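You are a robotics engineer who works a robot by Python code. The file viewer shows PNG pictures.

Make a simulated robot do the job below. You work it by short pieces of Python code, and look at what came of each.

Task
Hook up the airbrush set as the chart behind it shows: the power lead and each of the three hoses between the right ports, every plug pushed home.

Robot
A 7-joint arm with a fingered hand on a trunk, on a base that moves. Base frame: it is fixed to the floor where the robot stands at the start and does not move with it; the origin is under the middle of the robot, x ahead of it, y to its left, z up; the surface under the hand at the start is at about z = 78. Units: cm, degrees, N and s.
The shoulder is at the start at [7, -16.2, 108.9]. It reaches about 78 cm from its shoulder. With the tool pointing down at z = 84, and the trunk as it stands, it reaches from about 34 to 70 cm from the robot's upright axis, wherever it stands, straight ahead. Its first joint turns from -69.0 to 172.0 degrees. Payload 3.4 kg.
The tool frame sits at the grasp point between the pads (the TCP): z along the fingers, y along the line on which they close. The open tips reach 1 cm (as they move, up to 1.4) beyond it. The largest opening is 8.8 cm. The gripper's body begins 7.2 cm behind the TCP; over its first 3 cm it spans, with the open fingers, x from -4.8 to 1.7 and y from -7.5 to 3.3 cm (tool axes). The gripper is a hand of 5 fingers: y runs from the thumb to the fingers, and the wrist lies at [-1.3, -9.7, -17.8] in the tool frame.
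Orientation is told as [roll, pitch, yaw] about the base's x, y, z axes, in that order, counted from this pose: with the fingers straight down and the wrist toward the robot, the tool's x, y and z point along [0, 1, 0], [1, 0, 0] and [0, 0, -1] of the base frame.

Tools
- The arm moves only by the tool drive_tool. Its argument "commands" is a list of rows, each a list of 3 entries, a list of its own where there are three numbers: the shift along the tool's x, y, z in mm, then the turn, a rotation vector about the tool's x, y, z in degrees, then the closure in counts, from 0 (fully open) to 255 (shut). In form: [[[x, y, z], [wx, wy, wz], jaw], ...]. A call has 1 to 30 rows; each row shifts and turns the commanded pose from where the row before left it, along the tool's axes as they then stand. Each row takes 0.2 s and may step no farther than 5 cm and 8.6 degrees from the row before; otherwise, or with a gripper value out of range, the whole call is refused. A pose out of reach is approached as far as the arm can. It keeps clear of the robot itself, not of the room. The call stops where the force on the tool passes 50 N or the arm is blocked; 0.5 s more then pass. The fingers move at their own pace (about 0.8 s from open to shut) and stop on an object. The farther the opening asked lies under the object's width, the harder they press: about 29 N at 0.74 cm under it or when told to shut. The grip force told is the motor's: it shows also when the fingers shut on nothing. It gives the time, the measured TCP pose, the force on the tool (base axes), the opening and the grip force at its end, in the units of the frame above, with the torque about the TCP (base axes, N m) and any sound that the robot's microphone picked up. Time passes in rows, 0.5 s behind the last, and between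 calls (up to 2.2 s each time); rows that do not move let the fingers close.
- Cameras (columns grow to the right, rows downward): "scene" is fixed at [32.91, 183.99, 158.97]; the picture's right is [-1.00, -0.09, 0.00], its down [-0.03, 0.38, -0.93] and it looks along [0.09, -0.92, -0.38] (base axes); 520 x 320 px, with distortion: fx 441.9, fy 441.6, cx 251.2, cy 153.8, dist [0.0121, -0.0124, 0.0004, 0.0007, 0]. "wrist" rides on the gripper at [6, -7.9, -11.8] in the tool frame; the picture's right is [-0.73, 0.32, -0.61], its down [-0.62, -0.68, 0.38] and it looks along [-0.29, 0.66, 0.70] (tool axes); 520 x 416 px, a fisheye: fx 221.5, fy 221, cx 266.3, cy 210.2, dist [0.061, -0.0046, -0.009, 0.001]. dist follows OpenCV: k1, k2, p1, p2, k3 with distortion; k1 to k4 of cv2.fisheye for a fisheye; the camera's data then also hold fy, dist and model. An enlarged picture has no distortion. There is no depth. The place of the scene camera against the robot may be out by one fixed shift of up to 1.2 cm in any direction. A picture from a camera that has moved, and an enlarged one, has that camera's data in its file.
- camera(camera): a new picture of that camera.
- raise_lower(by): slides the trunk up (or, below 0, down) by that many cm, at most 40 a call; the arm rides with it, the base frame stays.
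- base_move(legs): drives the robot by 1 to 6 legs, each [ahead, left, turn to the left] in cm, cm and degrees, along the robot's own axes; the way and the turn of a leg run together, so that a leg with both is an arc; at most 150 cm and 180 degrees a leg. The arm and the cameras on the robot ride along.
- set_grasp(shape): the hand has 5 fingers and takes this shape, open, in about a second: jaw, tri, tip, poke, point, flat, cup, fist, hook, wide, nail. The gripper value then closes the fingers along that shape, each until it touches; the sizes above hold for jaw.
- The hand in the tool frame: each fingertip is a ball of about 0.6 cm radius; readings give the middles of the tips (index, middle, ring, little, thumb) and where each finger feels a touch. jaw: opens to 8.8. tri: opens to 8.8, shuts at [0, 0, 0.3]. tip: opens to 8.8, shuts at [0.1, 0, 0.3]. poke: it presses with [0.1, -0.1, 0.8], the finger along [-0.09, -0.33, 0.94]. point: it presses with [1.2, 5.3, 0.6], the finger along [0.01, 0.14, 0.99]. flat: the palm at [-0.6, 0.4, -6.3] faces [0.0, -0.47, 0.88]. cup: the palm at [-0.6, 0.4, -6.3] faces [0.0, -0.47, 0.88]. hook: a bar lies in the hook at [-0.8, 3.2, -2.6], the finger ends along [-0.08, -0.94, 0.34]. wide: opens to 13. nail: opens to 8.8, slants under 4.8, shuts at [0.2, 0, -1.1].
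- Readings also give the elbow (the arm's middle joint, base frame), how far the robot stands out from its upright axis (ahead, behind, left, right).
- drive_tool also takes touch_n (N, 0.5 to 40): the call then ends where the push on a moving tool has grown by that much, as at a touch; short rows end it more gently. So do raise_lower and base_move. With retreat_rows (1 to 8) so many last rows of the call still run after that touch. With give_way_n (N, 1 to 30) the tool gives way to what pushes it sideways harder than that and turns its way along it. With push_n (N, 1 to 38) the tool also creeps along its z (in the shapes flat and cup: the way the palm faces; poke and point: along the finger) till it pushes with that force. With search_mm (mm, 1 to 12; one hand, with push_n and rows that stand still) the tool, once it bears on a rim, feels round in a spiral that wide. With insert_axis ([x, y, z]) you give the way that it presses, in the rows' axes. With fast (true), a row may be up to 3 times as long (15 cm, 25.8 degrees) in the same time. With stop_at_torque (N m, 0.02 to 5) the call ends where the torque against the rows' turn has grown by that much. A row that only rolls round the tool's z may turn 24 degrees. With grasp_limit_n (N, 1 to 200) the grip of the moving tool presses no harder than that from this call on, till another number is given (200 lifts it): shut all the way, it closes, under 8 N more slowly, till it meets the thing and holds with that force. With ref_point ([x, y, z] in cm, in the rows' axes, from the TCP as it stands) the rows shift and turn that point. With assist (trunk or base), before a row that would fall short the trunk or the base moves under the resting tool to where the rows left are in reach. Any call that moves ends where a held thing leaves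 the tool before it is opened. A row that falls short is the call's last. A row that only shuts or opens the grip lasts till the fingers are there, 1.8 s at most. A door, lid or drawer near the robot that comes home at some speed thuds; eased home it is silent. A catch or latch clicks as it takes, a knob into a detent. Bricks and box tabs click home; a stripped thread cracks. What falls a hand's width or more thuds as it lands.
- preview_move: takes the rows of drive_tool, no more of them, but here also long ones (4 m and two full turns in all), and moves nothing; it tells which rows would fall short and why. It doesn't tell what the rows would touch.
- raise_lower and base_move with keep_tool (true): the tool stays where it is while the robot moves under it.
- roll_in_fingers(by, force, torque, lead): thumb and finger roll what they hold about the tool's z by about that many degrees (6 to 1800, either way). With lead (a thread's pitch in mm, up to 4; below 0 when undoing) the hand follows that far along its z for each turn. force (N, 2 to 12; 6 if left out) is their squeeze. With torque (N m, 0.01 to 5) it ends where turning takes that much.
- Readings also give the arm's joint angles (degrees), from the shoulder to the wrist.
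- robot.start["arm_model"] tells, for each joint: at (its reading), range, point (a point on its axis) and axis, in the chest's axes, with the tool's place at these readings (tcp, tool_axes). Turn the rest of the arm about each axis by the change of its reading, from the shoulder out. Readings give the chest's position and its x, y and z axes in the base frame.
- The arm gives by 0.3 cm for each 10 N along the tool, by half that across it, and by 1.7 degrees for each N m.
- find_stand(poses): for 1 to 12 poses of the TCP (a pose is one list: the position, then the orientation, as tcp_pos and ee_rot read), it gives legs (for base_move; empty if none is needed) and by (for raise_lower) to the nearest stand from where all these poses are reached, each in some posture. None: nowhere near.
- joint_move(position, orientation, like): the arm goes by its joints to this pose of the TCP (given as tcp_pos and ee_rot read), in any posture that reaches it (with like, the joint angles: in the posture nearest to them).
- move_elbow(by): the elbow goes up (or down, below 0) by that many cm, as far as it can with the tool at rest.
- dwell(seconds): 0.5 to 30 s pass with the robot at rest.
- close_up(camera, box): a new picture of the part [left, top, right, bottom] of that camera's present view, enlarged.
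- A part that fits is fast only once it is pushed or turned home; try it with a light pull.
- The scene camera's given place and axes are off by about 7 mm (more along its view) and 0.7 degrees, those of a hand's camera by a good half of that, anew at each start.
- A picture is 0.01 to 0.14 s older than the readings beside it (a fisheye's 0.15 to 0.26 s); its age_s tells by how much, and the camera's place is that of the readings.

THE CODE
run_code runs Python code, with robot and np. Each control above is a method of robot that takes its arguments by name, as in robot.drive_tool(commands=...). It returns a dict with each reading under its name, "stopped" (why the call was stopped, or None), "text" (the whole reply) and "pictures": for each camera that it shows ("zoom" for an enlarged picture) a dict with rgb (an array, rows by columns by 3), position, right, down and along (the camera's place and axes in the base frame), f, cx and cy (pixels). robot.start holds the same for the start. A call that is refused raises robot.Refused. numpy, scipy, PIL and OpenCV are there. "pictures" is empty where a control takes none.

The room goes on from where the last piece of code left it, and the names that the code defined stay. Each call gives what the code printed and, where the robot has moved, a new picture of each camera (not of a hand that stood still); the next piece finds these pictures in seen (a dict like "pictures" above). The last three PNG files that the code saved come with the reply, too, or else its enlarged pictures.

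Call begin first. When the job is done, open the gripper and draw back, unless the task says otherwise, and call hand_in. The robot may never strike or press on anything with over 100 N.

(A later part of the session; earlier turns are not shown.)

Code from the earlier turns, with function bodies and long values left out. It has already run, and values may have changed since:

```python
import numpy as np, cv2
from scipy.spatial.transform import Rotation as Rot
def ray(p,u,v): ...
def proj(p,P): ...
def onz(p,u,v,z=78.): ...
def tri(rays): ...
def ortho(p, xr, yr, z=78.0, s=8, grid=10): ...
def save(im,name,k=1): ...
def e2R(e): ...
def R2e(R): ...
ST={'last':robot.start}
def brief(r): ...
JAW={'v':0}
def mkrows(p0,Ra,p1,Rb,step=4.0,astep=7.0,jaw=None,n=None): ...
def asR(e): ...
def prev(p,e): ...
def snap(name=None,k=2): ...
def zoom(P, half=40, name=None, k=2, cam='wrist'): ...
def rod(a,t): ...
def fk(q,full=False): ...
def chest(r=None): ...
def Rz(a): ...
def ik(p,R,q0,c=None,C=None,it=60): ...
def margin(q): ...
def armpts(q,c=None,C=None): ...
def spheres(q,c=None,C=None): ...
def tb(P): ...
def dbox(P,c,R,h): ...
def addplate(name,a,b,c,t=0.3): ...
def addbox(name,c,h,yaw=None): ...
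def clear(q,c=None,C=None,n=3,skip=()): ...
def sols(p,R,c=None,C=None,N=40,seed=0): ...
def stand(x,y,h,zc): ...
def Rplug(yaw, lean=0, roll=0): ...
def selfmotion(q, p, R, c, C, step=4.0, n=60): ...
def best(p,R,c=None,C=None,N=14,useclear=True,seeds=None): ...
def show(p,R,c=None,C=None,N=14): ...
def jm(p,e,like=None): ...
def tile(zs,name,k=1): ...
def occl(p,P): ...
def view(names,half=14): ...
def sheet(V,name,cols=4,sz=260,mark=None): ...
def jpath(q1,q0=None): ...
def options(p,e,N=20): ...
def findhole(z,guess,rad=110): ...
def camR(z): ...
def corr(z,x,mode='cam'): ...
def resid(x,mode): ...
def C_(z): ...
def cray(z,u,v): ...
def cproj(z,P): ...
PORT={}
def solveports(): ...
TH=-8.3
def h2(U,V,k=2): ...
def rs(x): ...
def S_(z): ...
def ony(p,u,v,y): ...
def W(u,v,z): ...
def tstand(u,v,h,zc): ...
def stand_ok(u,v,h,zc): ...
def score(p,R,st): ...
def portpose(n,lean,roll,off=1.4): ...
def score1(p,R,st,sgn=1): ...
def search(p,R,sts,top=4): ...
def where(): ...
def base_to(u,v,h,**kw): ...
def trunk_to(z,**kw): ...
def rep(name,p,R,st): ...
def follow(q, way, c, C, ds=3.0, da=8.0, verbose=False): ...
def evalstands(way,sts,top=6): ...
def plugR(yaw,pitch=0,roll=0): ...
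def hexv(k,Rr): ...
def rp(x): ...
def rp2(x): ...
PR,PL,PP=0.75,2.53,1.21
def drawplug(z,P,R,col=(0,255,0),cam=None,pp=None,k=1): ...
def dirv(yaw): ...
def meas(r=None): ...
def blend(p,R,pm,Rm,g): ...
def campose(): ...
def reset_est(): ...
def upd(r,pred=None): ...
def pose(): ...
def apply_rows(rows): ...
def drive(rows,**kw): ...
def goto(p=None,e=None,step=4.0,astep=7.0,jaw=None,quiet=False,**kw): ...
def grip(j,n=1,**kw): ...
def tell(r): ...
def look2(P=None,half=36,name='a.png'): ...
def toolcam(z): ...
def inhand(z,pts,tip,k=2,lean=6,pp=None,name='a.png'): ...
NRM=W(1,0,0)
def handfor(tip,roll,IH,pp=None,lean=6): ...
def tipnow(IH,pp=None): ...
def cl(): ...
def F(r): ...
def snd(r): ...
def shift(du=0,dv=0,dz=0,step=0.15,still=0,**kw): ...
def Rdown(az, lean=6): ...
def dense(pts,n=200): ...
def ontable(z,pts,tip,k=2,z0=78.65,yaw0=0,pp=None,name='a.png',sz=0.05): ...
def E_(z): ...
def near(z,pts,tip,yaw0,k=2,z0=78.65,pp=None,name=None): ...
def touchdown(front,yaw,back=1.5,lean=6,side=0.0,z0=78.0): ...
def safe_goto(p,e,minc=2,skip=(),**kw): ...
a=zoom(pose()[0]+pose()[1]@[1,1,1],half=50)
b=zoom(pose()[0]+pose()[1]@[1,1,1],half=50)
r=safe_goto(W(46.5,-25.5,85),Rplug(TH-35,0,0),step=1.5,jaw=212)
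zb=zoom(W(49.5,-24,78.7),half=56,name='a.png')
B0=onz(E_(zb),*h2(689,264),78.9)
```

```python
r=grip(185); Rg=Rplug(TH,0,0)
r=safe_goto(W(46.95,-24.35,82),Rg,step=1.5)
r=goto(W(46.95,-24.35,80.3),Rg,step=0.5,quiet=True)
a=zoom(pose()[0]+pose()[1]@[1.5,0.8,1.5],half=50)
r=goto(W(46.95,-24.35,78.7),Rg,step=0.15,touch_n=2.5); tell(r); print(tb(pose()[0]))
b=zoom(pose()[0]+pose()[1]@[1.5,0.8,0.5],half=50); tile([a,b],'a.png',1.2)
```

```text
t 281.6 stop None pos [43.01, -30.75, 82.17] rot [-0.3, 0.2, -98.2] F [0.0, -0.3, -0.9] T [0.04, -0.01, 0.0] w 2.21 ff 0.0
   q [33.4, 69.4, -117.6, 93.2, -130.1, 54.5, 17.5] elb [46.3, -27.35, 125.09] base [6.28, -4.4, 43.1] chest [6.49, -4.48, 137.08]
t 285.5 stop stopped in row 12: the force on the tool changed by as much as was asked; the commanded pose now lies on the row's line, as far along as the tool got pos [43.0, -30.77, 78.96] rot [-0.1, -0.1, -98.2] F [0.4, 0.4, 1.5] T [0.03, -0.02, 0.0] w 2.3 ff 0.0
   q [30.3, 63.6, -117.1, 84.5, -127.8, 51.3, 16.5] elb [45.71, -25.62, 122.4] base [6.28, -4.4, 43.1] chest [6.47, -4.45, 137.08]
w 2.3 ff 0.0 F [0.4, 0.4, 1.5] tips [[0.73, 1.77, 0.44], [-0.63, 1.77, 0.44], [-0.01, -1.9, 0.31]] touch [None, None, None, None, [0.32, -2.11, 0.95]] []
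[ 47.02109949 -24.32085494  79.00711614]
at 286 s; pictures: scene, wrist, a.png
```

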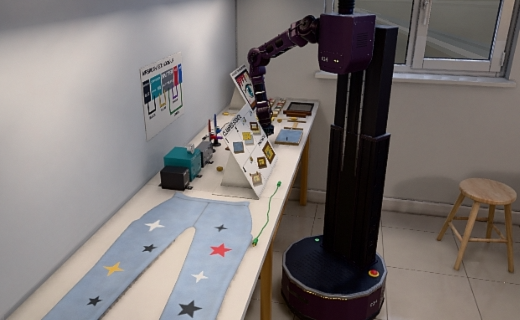

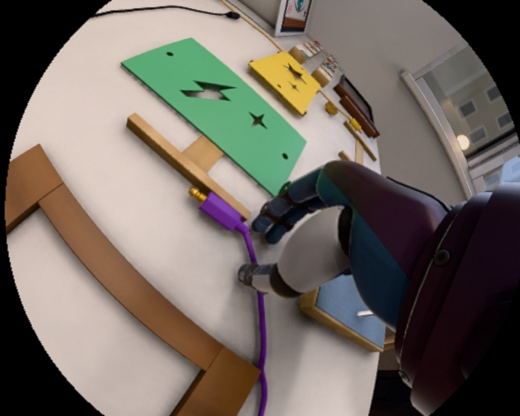

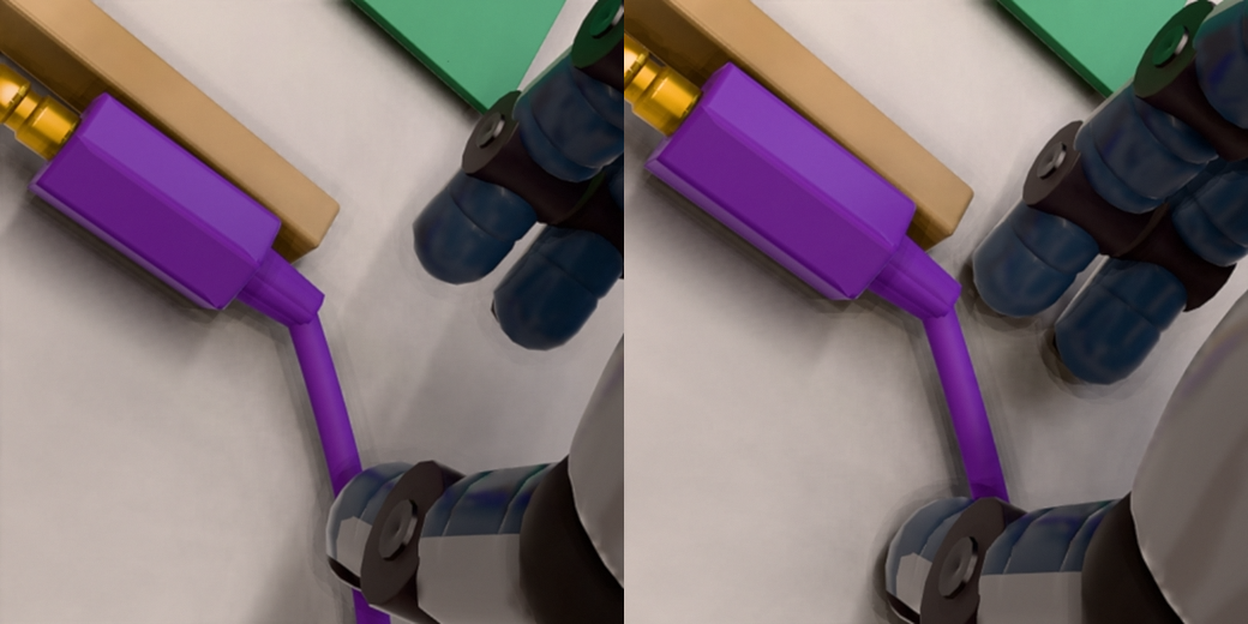

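```python
r=shift(0,0,0.15,step=0.2)
r=shift(0.1,1.7,0,step=0.3)
b=zoom(pose()[0]+pose()[1]@[1.5,0.8,0.5],half=56,name='a.png')
```

```text
stop: None | tcp [ 47.02 -24.31  79.09] F [ 0.3 -0.4 -0.5] w 2.3 ff 0.1 []
stop: None | tcp [ 47.06 -22.62  79.13] F [-1.  -0.1  0.2] w 2.3 ff 0.2 []
at 288 s; pictures: scene, wrist, a.png
```

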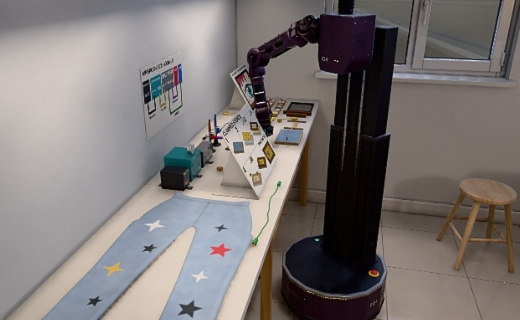

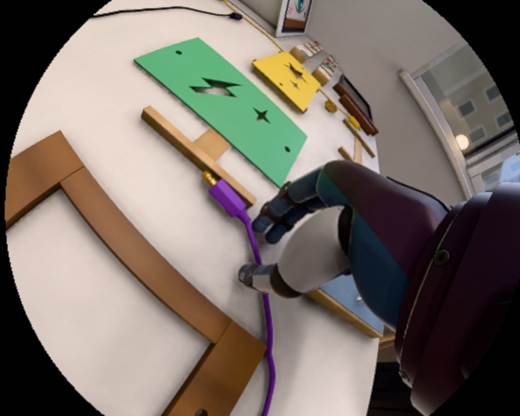

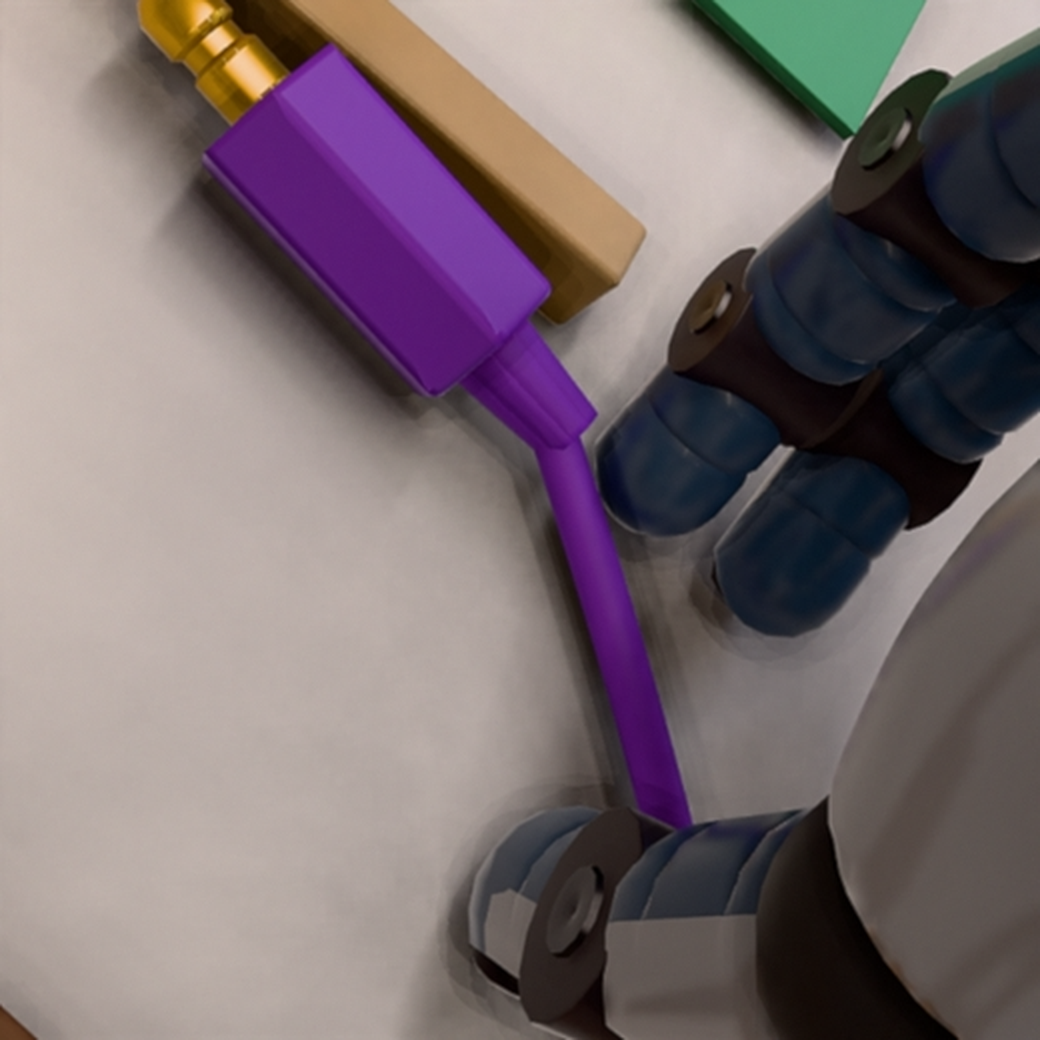

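```python
z0=pose()[0][2]
r=grip(200)
def tcp_for_index(u,v,yaw,yy=1.55):
    R=Rplug(TH+yaw,0,0); return W(u,v,z0)-R@[0.7,yy,0],R
r=goto(*tcp_for_index(48.0,-22.3,-25),step=0.3,astep=3); tell(r)
b=zoom(pose()[0]+pose()[1]@[2.5,0.5,0.5],half=64,name='a.png')
```

```text
t 291.0 stop None pos [44.69, -27.24, 79.29] rot [-0.2, 0.0, -123.3] F [-0.5, 0.2, -0.2] T [-0.01, -0.02, 0.0] w 1.85 ff 0.0
   q [31.8, 62.7, -109.0, 76.8, -101.7, 53.0, 11.8] elb [46.3, -24.63, 122.32] base [6.28, -4.4, 43.1] chest [6.5, -4.45, 137.08]
w 1.85 ff 0.0 F [-0.5, 0.2, -0.2] tips [[0.69, 1.5, 0.27], [-0.71, 1.56, 0.45], [0.08, -1.62, 0.28]] touch None []
at 291 s; pictures: scene, wrist, a.png
```

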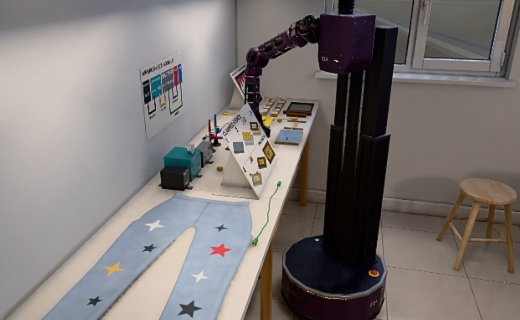

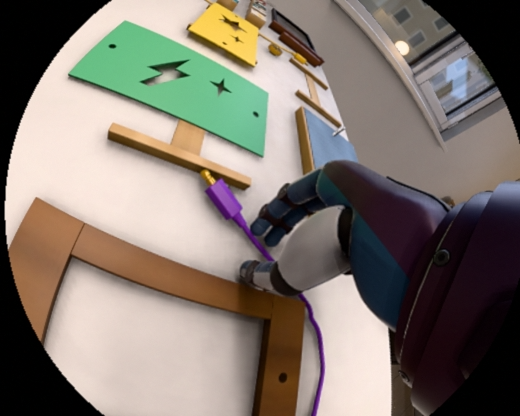

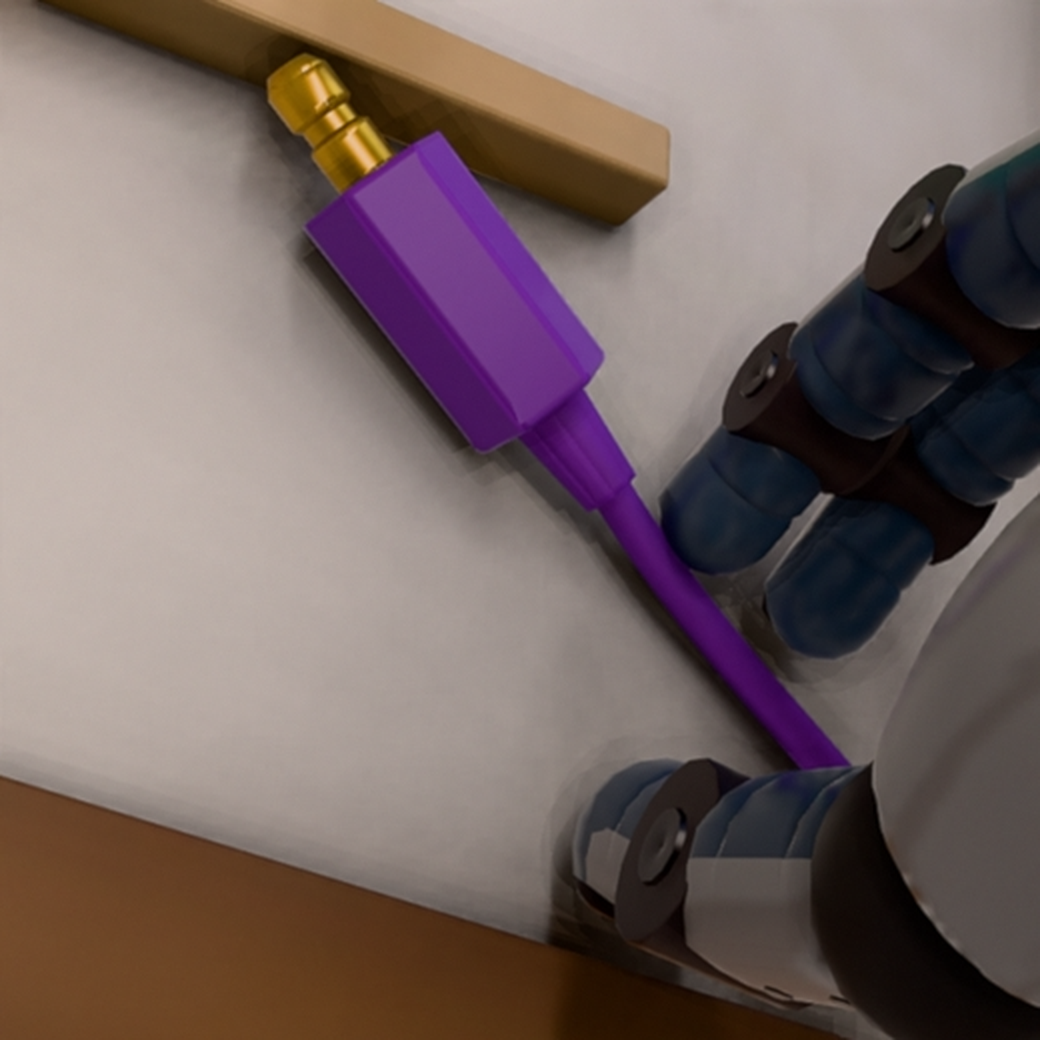

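```python
front,yaw=near(b,[(2,0,(415,150)),(1,0,(348,197)),(0,0,(305,231)),(3,0,(438,131)),(2,1,(589,378)),(1,1,(521,428)),(0,1,(481,453)),(3,1,(604,355))],(290,68),TH-40)
tipP=front+PP*dirv(yaw); print(tb(tipP), 'bar corner',tb(onz(E_(b),*h2(668,186),78.9)))
want=-62; I=tipP-4.75*dirv(TH+want)+0.9*dirv(TH+want-90); print(tb(I))
r=goto(*tcp_for_index(*tb(I)[:2],-58),step=0.25,astep=3); tell(r)
b=zoom(pose()[0]+pose()[1]@[2.5,0.5,0.5],half=64,name='a.png')
```

```text
front [ 47.85 -31.66  78.74] table [ 51.92 -24.43  78.74] in tool [5.12 1.82 0.42] yaw,pitch,roll [-46.8   4.5 -30.4] res [-0.1 -0.4 -0.7  0.1  0.7 -0.5  0.6  1.5 -0.6 -0.3  0.5 -0.2 -0.6 -0.7
 -0.  -0.2 -0.1  1.   1.2  1.5 -0.8]
[ 52.8686526  -25.17841464  78.7362103 ] bar corner [ 48.87522541 -25.53926022  78.9       ]
[ 49.84400984 -21.40693798  78.7362103 ]
t 294.0 stop None pos [47.45, -27.19, 79.21] rot [-0.1, 0.3, -156.3] F [-0.7, 0.1, 1.0] T [-0.01, 0.03, 0.03] w 1.88 ff 0.1
   q [26.7, 61.1, -97.6, 56.9, -69.8, 57.4, 3.1] elb [45.83, -24.54, 121.17] base [6.28, -4.4, 43.1] chest [6.49, -4.45, 137.08]
w 1.88 ff 0.1 F [-0.7, 0.1, 1.0] tips [[0.69, 1.5, 0.27], [-0.71, 1.56, 0.45], [-0.02, -1.62, 0.18]] touch None []
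at 294 s; pictures: scene, wrist, a.png
```

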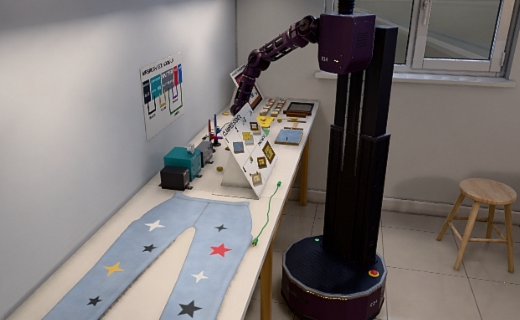

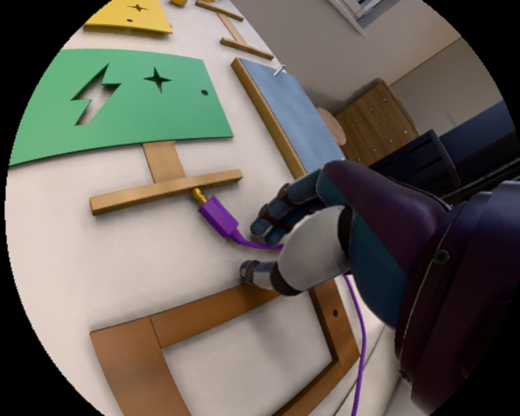

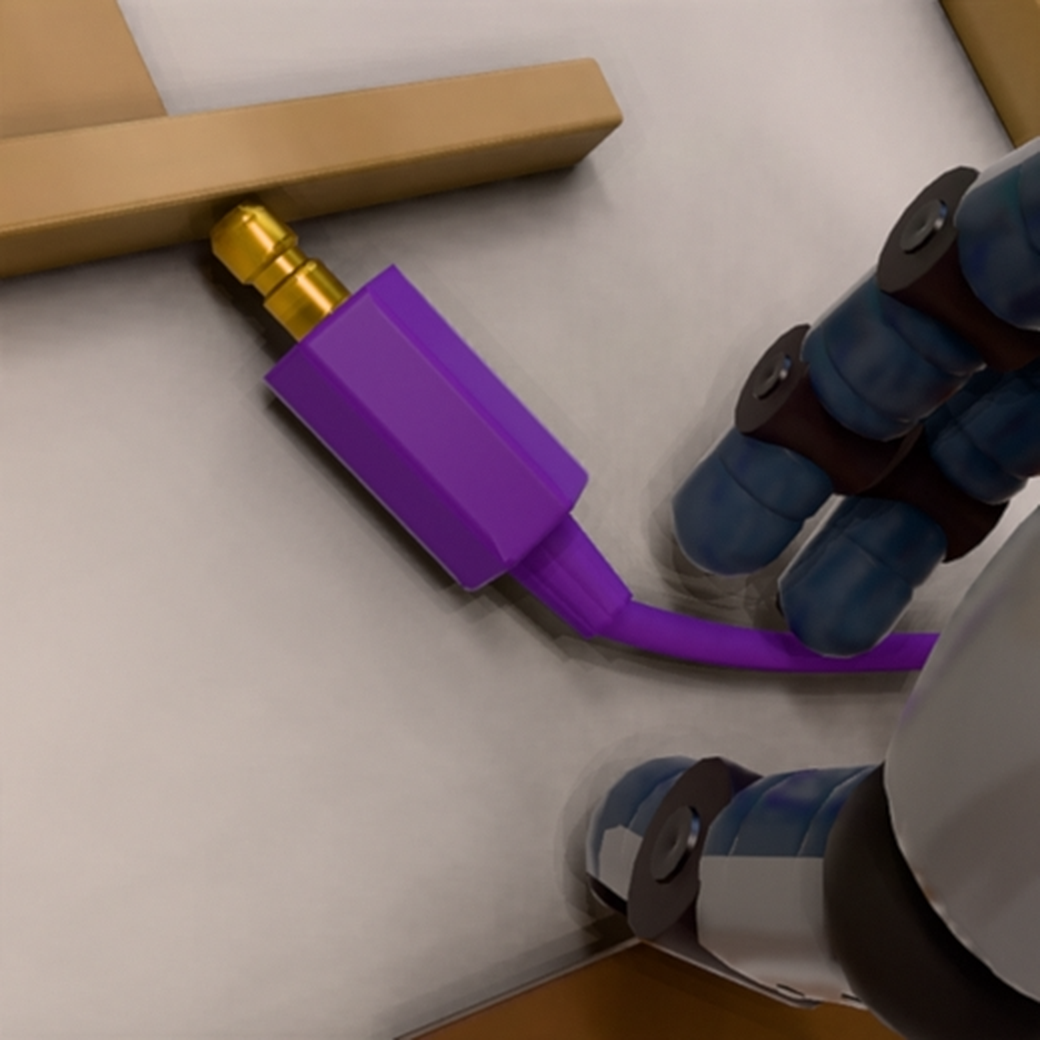

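```python
front,yaw=near(b,[(2,0,(363,291)),(1,0,(303,344)),(0,0,(264,379)),(3,0,(393,263)),(2,1,(571,508)),(1,1,(505,568)),(0,1,(469,592)),(3,1,(589,473))],(231,217),TH-65)
G=front-1.5*dirv(yaw)+0.15*dirv(yaw-90); Rg=Rplug(yaw,0,0)
r=goto([G[0],G[1],z0],Rg,step=0.25,astep=3,touch_n=4); tell(r); cl()
b=zoom(pose()[0]+pose()[1]@[1.0,0,0.5],half=46,name='a.png')
```

```text
front [ 48.97 -31.65  78.61] table [ 53.02 -24.25  78.61] in tool [4.77 0.34 0.54] yaw,pitch,roll [-76.    0.8 -31.5] res [ 1.  -1.1 -1.7  1.2  0.   0.1  0.7  0.6  0.1 -0.3  0.8 -0.1 -0.6 -0.5
  0.3  0.6 -0.4 -0.6 -0.6  0.3 -0.8]
t 297.2 stop None pos [48.57, -30.14, 79.21] rot [0.0, -0.3, -165.8] F [0.7, -0.4, -0.3] T [0.0, -0.01, 0.01] w 1.83 ff 0.1
   q [21.7, 58.8, -92.6, 42.3, -58.7, 62.3, -5.6] elb [44.56, -24.63, 119.72] base [6.28, -4.4, 43.1] chest [6.52, -4.48, 137.08]
w 1.83 ff 0.1 F [0.7, -0.4, -0.3] tips [[0.69, 1.5, 0.27], [-0.71, 1.56, 0.45], [-0.02, -1.62, 0.18]] touch None []
[(5.0, 'fore', 'blue'), (5.0, 'wrist', 'blue'), (7.9, 'fing', 'board'), (8.5, 'flange', 'blue')]
at 297 s; pictures: scene, wrist, a.png
```

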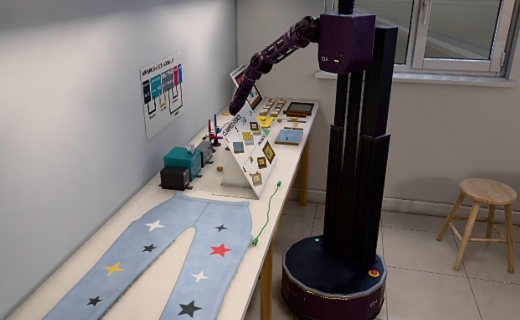

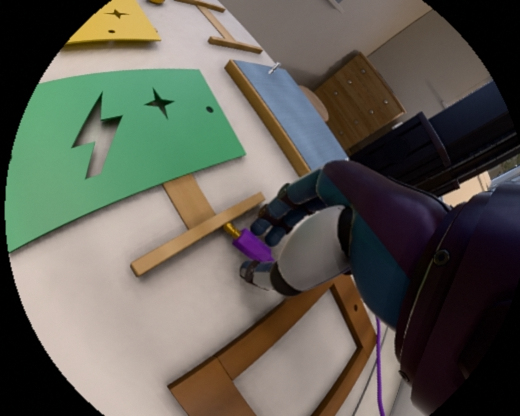

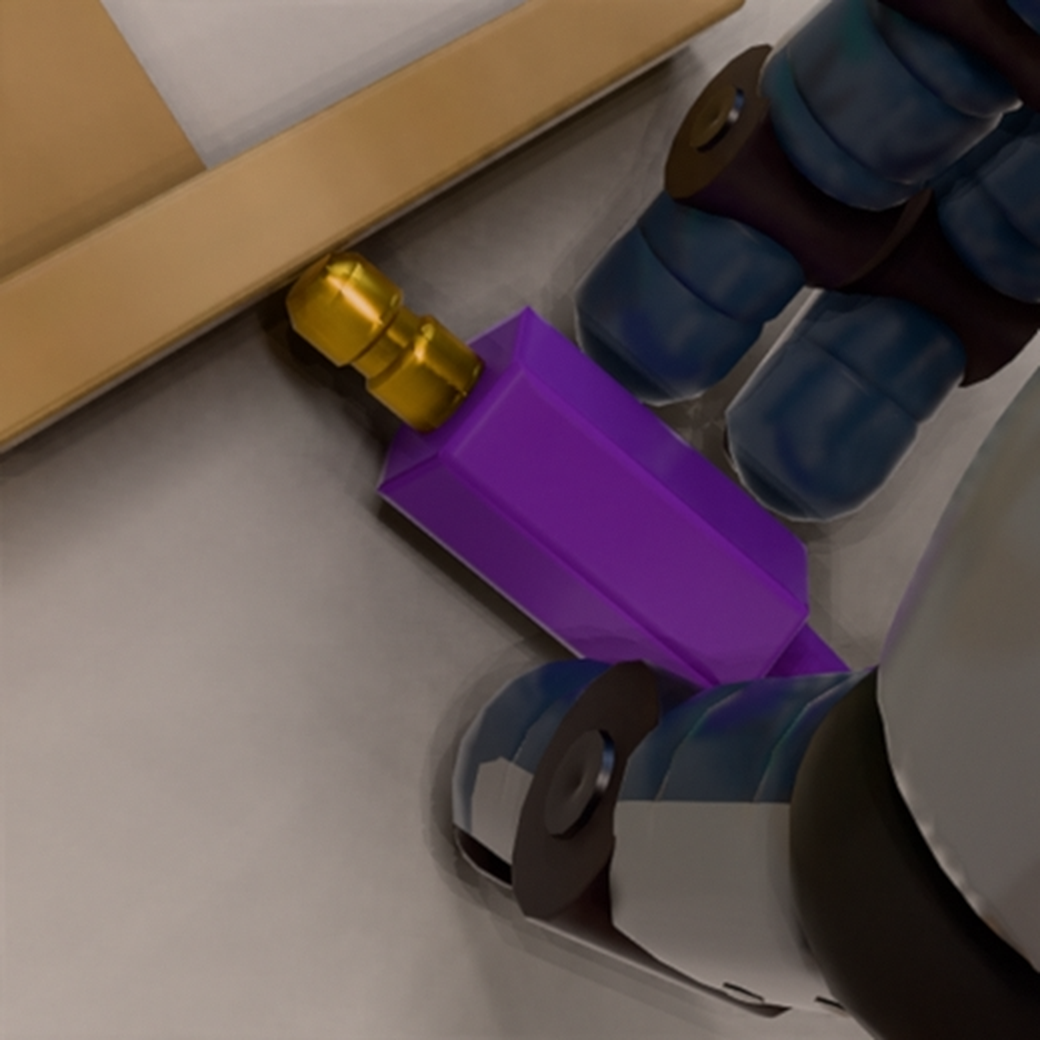

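```python
front,yaw=near(b,[(2,0,(521,364)),(1,0,(443,454)),(0,0,(379,492)),(3,0,(528,306)),(2,1,(806,611)),(3,1,(805,549))],(308,273),yaw)
G=front-1.52*dirv(yaw); Rg=Rplug(yaw,0,0)
r=goto([G[0],G[1],z0],Rg,step=0.25,astep=3,quiet=True)
r=shift(0,0,-0.6,step=0.1,touch_n=3,still=0); tell(r)
def press_close(push=3,lim=6):
    JAW['v']=255
    r=drive([[[0,0,0],[0,0,0],255]]*3,push_n=push,grasp_limit_n=lim); print(r['stopped'],np.round(tb(pose()[0]),2)); tell(r); return r
r=drive([[[0,0,0],[0,0,0],JAW['v']]]*4,push_n=3); print(np.round(tb(pose()[0]),2)); tell(r)
r=press_close(3,14)
b=zoom(pose()[0]+pose()[1]@[1.0,0,0.4],half=36,name='a.png')
```

```text
front [ 48.95 -31.81  78.67] table [ 53.03 -24.41  78.67] in tool [ 1.66 -0.11  0.49] yaw,pitch,roll [-78.4   0.9 -28.8] res [-0.4 -1.  -0.3  0.8 -0.2 -0.5  0.3  0.5  0.5 -0.1 -0.5 -0.   0.6  0.4
  0.2  0.3 -0.7]
stop: stopped in row 5: the force on the tool changed by as much as was asked; the commanded pose now lies on the row's line, as far along as the tool got | tcp [ 52.49 -23.06  79.02] F [-1.2  0.3 -0.1] w 1.83 ff 0.0 []
w 1.83 ff 0.0 F [-1.1, 0.5, -0.1] tips [[0.69, 1.5, 0.27], [-0.7, 1.52, 0.26], [-0.02, -1.62, 0.18]] touch [None, [-0.98, 1.38, 0.87], None, None, None] []
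[ 52.49 -23.01  79.  ]
w 1.91 ff 0.0 F [1.0, 0.0, 3.3] tips [[0.69, 1.5, 0.27], [-0.82, 1.65, 0.31], [-0.02, -1.62, 0.18]] touch [[0.75, 1.64, 1.03], [-1.05, 1.38, 1.02], None, None, [0.22, -1.87, 1.04]] []
None [ 52.55 -22.91  78.99]
w 0.99 ff 13.9 F [0.5, -0.5, 1.9] tips [[0.78, 1.02, 0.34], [-0.83, 1.15, 0.29], [0.0, -1.24, 0.24]] touch [[0.67, 0.58, 0.19], [-0.8, 0.64, 0.18], None, None, [0.0, -0.82, 0.38]] []
at 302 s; pictures: scene, wrist, a.png
```

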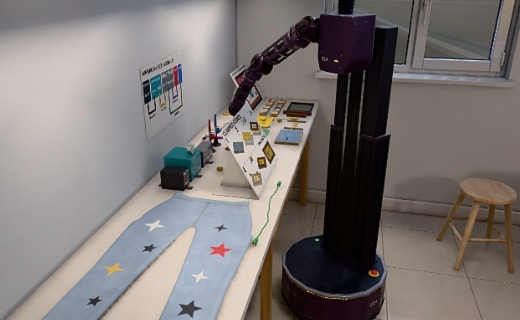

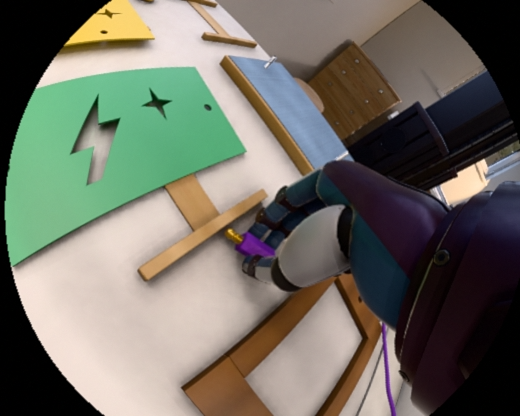

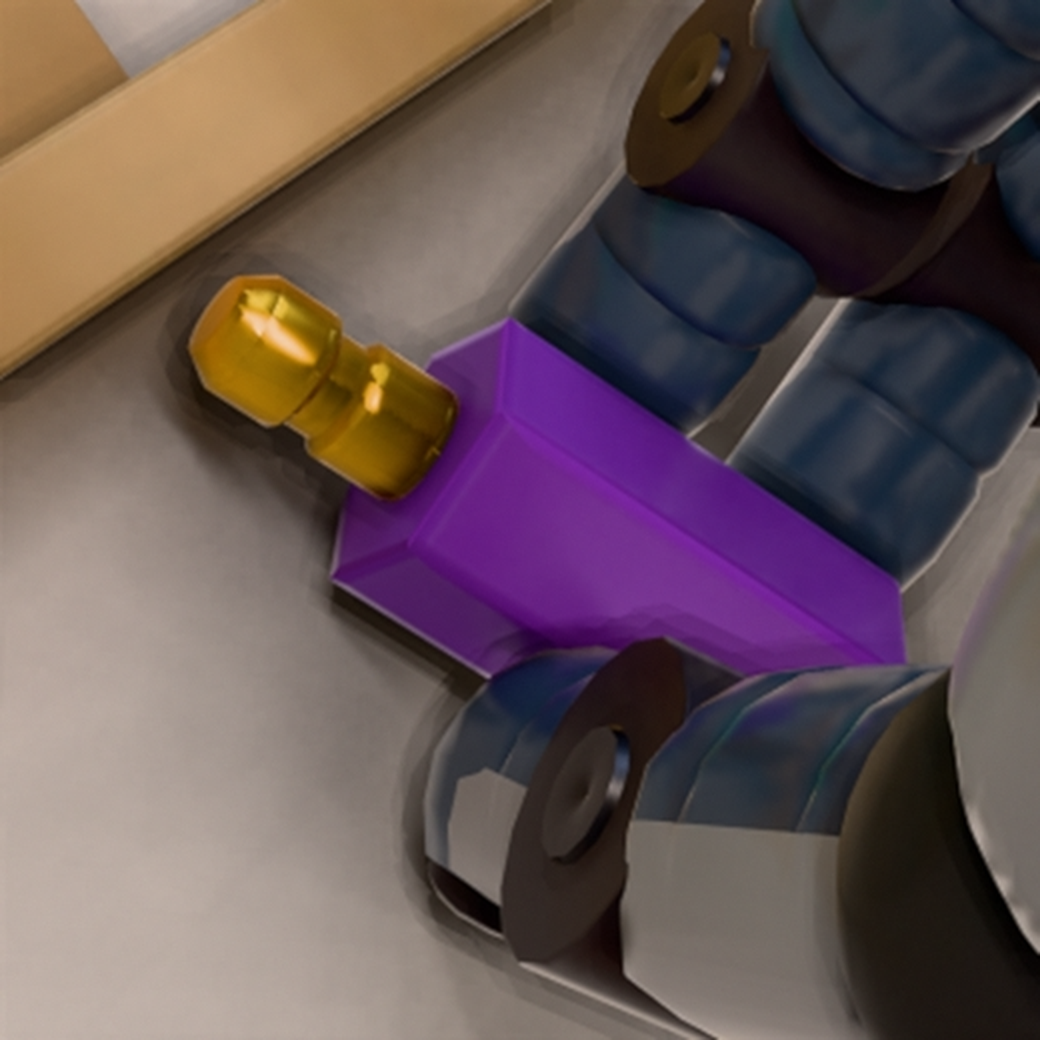

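```python
r=shift(0,0.3,3,step=0.6); tell(r)
trunk_to(144.5)
r=safe_goto(W(52,-20,95),Rplug(TH-35,0,28),step=1.5,astep=4); tell(r)
r=safe_goto(W(58,-16,101),Rplug(TH,0,28),step=1.5,astep=4); tell(r); cl()
a=zoom(pose()[0]+pose()[1]@[1.0,0,0.4],half=36,name='a.png'); p=snap('b.png')
```

```text
stop: None | tcp [ 52.54 -22.69  81.98] F [-0.6 -0.2  0. ] w 0.87 ff 14.5 []
w 0.87 ff 14.5 F [-0.6, -0.1, 0.0] tips [[0.69, 0.86, 0.23], [-0.67, 0.94, 0.24], [-0.01, -1.16, 0.28]] touch [[0.58, 0.6, 0.14], [-0.73, 0.69, 0.19], None, None, [0.05, -0.87, 0.41]] []
t 304.9 stop None pos [48.74, -30.17, 89.36] rot [0.0, 0.1, -168.5] F [0.0, -0.1, 0.1] T [0.05, -0.01, 0.0] w 0.87 ff 14.1
   q [23.2, 65.8, -92.2, 53.2, -60.0, 61.4, 0.3] elb [45.34, -26.61, 130.39] base [6.28, -4.4, 43.1] chest [6.7, -4.46, 144.55]
t 307.8 stop None pos [48.62, -27.11, 95.11] rot [0.0, 28.3, -133.4] F [-0.2, -0.6, -0.1] T [0.0, 0.02, -0.02] w 0.85 ff 14.3
   q [22.5, 87.6, -96.9, 100.0, -116.2, 27.5, 25.8] elb [44.57, -32.44, 140.27] base [6.28, -4.4, 43.1] chest [6.67, -4.48, 144.56]
w 0.85 ff 14.3 F [-0.2, -0.6, -0.1] tips [[0.69, 0.86, 0.23], [-0.67, 0.94, 0.24], [0.05, -1.24, 0.14]] touch [[0.63, 0.55, 0.28], [-0.7, 0.61, 0.24], None, None, [0.0, -0.73, 0.4]] []
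t 310.1 stop None pos [55.29, -24.1, 100.95] rot [-0.4, 28.0, -98.4] F [-0.1, 0.1, -0.1] T [-0.02, -0.02, 0.01] w 0.85 ff 13.9
   q [29.3, 93.3, -87.6, 100.6, -107.0, 41.0, -20.5] elb [44.38, -33.12, 143.46] base [6.28, -4.4, 43.1] chest [6.69, -4.48, 144.56]
w 0.85 ff 13.9 F [-0.1, 0.1, -0.1] tips [[0.69, 0.86, 0.23], [-0.67, 0.94, 0.24], [0.05, -1.24, 0.14]] touch [[0.56, 0.59, 0.14], [-0.7, 0.65, 0.2], None, None, [0.07, -0.8, 0.37]] []
[(12.3, 'thumb', 'sign'), (12.7, 'flange', 'sign'), (13.3, 'fing', 'sign'), (13.4, 'palm', 'sign')]
at 310 s; pictures: scene, wrist, a.png, b.png
```

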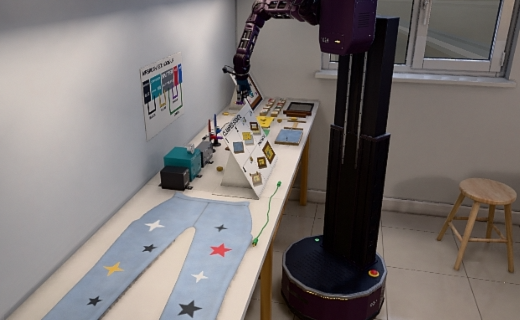

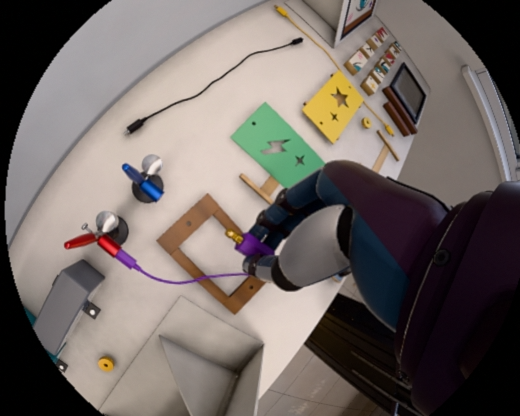

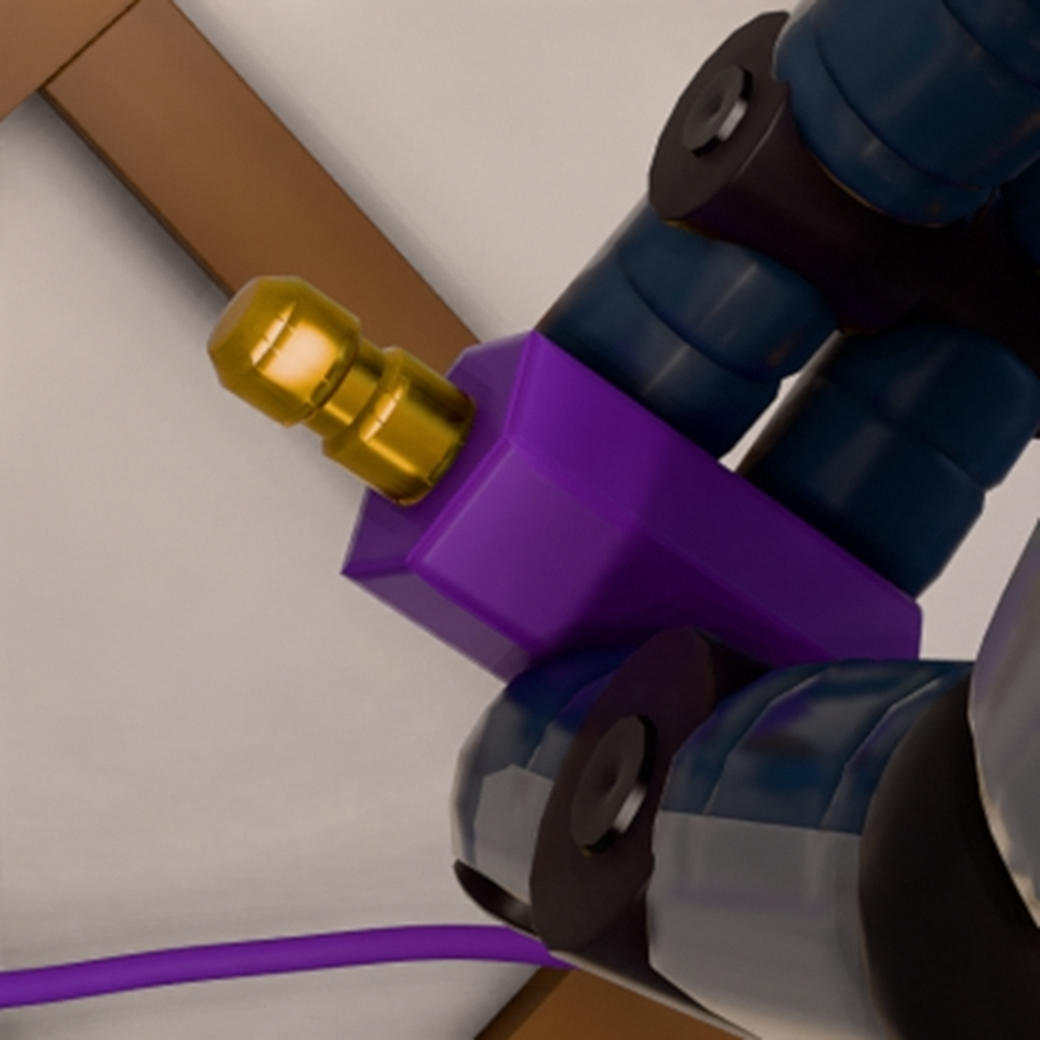

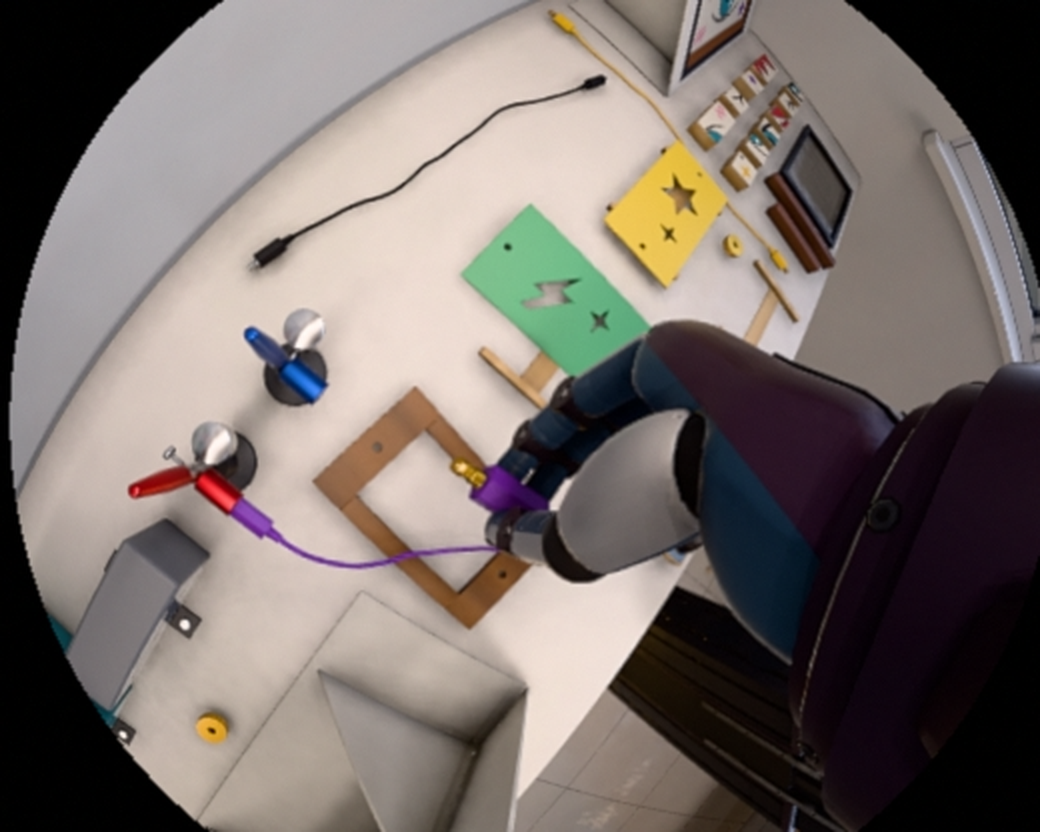

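```python
IH=inhand(a,[(3,0,(533,329)),(2,0,(510,438)),(1,0,(409,563)),(0,0,(341,572)),(4,0,(468,350)),(3,1,(920,603))],(234,313),lean=0,name=None)
def handfor(tip,roll,IH,pp=None,lean=0):
    R=Rplug(TH,lean,roll); a=R@IH[1][:,0]; ax=np.cross(a,NRM)
    R=Rot.from_rotvec(ax/np.linalg.norm(ax)*np.arcsin(np.linalg.norm(ax))).as_matrix()@R
    return tip-R@(IH[0]+IH[1][:,0]*(pp or PP)),R
Ph,Rh=handfor(PORT['wide']-1.2*NRM,22,IH); print(tb(Ph),R2e(Rh))
way=[pose(),(W(62.8,-12,100),Rh),(Ph+[0,0,17],Rh)]
q=follow(np.array(ST['last']['joint angles']),way,*chest(),verbose=True)[2]
c,C=chest(); print(clear(q,c-[0,0,17],C,n=5,skip=('table',)))
```

```text
front [ 1.42 -0.38  0.36] yaw,pitch,roll [  3.9   0.1 -43.3] sd [0.02 0.04 0.06 0.4  0.61 0.74] res [ 0.3  0.6 -0.7 -0.2  0.  -0.   1.   0.  -0.5 -0.4 -0.3 -0.1  0.3 -0.1
 -2.   0.1  0.5  0. ]
[63.12424896  3.02660605 82.9831845 ] [  -1.61470908   21.94564913 -102.45715742]
     0 [  42   83  -89   87 -102   57  -24] 24 (9.8, 'fing', 'blue')
     1 [  74   61 -119   80  -94   61  -12] 20 (7.0, 'palm', 'sign')
[(2.9, 'thumb', 'splitter'), (3.0, 'fing', 'splitter'), (3.2, 'palm', 'splitter'), (4.4, 'fing', 'signback'), (4.8, 'fore', 'sign')]
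at 310 s; pictures: none, as the robot has not moved
```

```python
r=safe_goto(*way[1],step=2,astep=4); r=safe_goto(*way[2],step=1.5); tell(r)
q=np.array(r['joint angles']); c,C=chest()
for dz in (6,12,17): print(dz,clear(q,c-[0,0,dz],C,n=3,skip=('table','splitter')))
assert min(clear(q,c-[0,0,dz],C,n=1,skip=('table','splitter'))[0][0] for dz in (6,12,17))>1.5
r=upd(robot.raise_lower(by=-9)); brief(r); p=snap('b.png')
r=upd(robot.raise_lower(by=-6.5,touch_n=6)); brief(r); cl()
r=goto(Ph,Rh,step=0.5,touch_n=5); tell(r)
a,c=look2(PORT['wide']-0.8*NRM,half=50); print(tb(tipnow(IH)-PORT['wide']))
```

```text
t 311.5 stop None pos [60.56, -20.85, 99.98] rot [-1.8, 21.9, -102.6] F [-0.2, -0.2, 0.0] T [-0.02, 0.02, 0.01] w 0.9 ff 13.9
   q [35.1, 82.4, -81.0, 87.5, -103.0, 58.6, -23.7] elb [46.25, -30.2, 139.2] base [6.28, -4.4, 43.1] chest [6.63, -4.4, 144.5]
t 314.6 stop None pos [62.85, -6.07, 99.89] rot [-1.7, 22.1, -102.6] F [0.4, 0.1, -1.2] T [0.01, -0.01, 0.0] w 0.92 ff 14.3
   q [49.0, 63.7, -81.2, 80.6, -106.9, 74.5, -14.5] elb [49.84, -21.72, 133.92] base [6.28, -4.4, 43.1] chest [6.66, -4.36, 144.44]
w 0.92 ff 14.3 F [0.4, 0.1, -1.2] tips [[0.88, 0.92, 0.29], [-0.67, 0.94, 0.24], [-0.04, -1.1, 0.19]] touch [[0.79, 0.61, 0.17], [-0.77, 0.73, 0.26], None, None, [-0.01, -0.65, 0.31]] []
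6 [(6.5, 'flange', 'sign'), (6.7, 'palm', 'sign'), (7.7, 'palm', 'red')]
12 [(5.8, 'palm', 'red'), (6.4, 'fing', 'signback'), (6.4, 'fore', 'sign')]
17 [(3.5, 'fore', 'sign'), (4.2, 'fing', 'signback'), (4.9, 'palm', 'signback')]
t 316.3 stop None pos [62.9, -6.06, 91.06] rot [-1.6, 22.1, -102.5] F [0.1, 0.4, -0.2] T [-0.03, 0.01, 0.01] w 0.93 ff 14.0
   q [50.5, 63.7, -83.4, 80.6, -106.2, 73.7, -14.3] elb [49.82, -21.62, 125.51] base [6.28, -4.4, 43.1] chest [6.55, -4.25, 135.54]
t 320.8 stop None pos [62.8, -5.86, 84.54] rot [-1.7, 22.1, -102.6] F [-0.7, 0.5, 0.3] T [0.01, 0.01, -0.01] w 0.9 ff 13.9
   q [50.3, 63.6, -83.4, 80.4, -106.3, 73.6, -14.3] elb [50.12, -21.68, 119.11] base [6.28, -4.4, 43.1] chest [6.59, -4.34, 128.97]
[(3.5, 'fing', 'splitter'), (4.0, 'thumb', 'splitter'), (4.3, 'fore', 'sign'), (4.3, 'palm', 'splitter')]
t 322.2 stop None pos [63.16, -6.05, 83.04] rot [-1.7, 22.1, -102.6] F [0.2, 0.8, 0.4] T [0.0, 0.02, 0.01] w 0.9 ff 14.0
   q [49.0, 61.7, -83.6, 76.7, -106.4, 71.6, -15.7] elb [49.85, -20.85, 118.05] base [6.28, -4.4, 43.1] chest [6.58, -4.34, 128.98]
w 0.9 ff 14.0 F [0.2, 0.8, 0.4] tips [[0.75, 0.97, 0.32], [-0.67, 0.94, 0.24], [-0.04, -1.1, 0.19]] touch [[0.74, 0.63, 0.16], [-0.75, 0.7, 0.19], None, None, [0.08, -0.7, 0.27]] []
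[-1.1186356   0.0044733  -0.00239585]
at 322 s; pictures: scene, wrist, b.png, a.png
```

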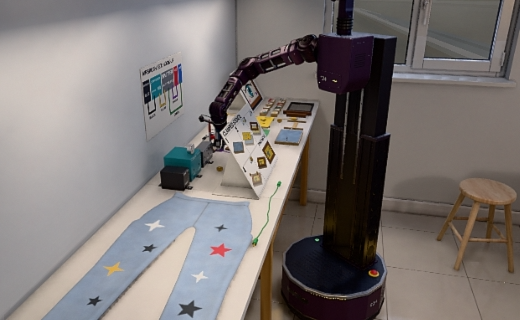

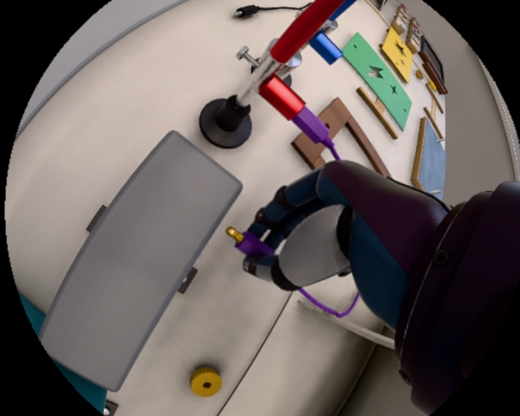

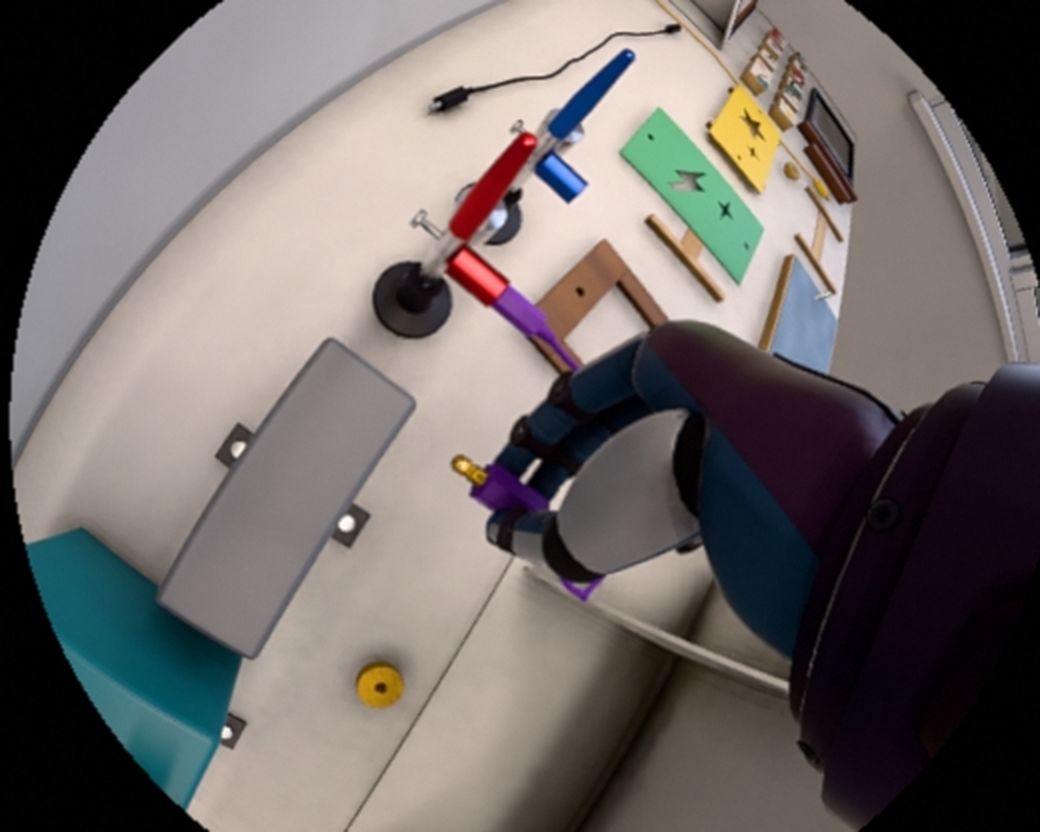

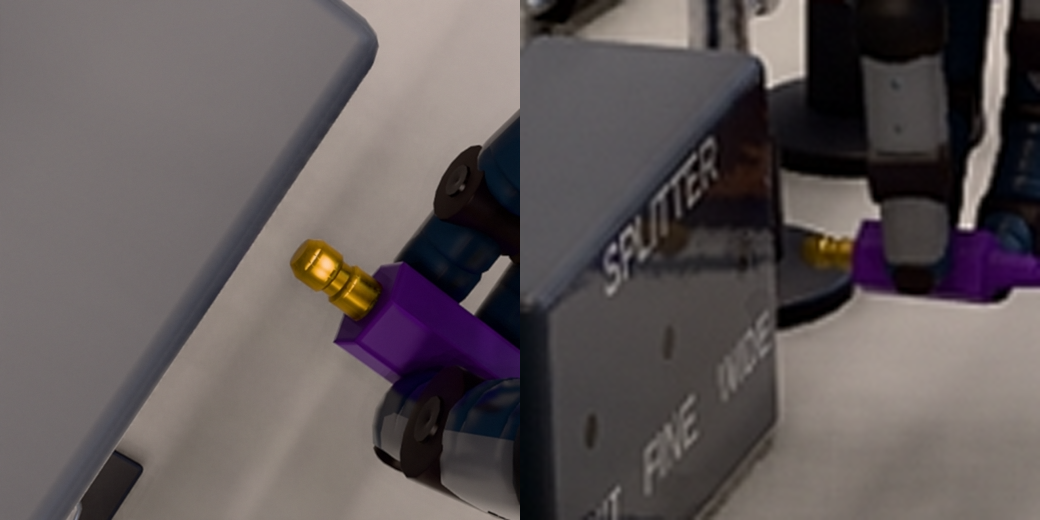

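```python
def marks(z,cam,pts):
    im=np.ascontiguousarray(z['rgb'].copy())
    for P,col in pts: cv2.drawMarker(im,tuple(int(round(x)) for x in proj(cam,P)),col,cv2.MARKER_CROSS,14,1)
    return im
SC={'tr':np.array([66.64,-8.41,86.07]),'tl':np.array([68.64,4.58,86.12])}
pts=[(PORT['wide'],(255,0,0)),(PORT['fine'],(255,0,0)),(PORT['input'],(255,0,0)),(tipnow(IH),(0,255,0)),(SC['tr'],(0,255,255)),(SC['tl'],(0,255,255))]
save(np.hstack([marks(a,E_(a),pts),marks(c,S_(c),pts)]),'a.png',1.3)
T,e=tri([ray(E_(a),301,254),ray(S_(c),803-520,250)]); print(tb(T-PORT['wide']),e)
```

```text
[-1.13658214 -0.11036306  0.21586342] [0.06952001012333224, 0.06952001012333248]
at 322 s; pictures: a.png
```

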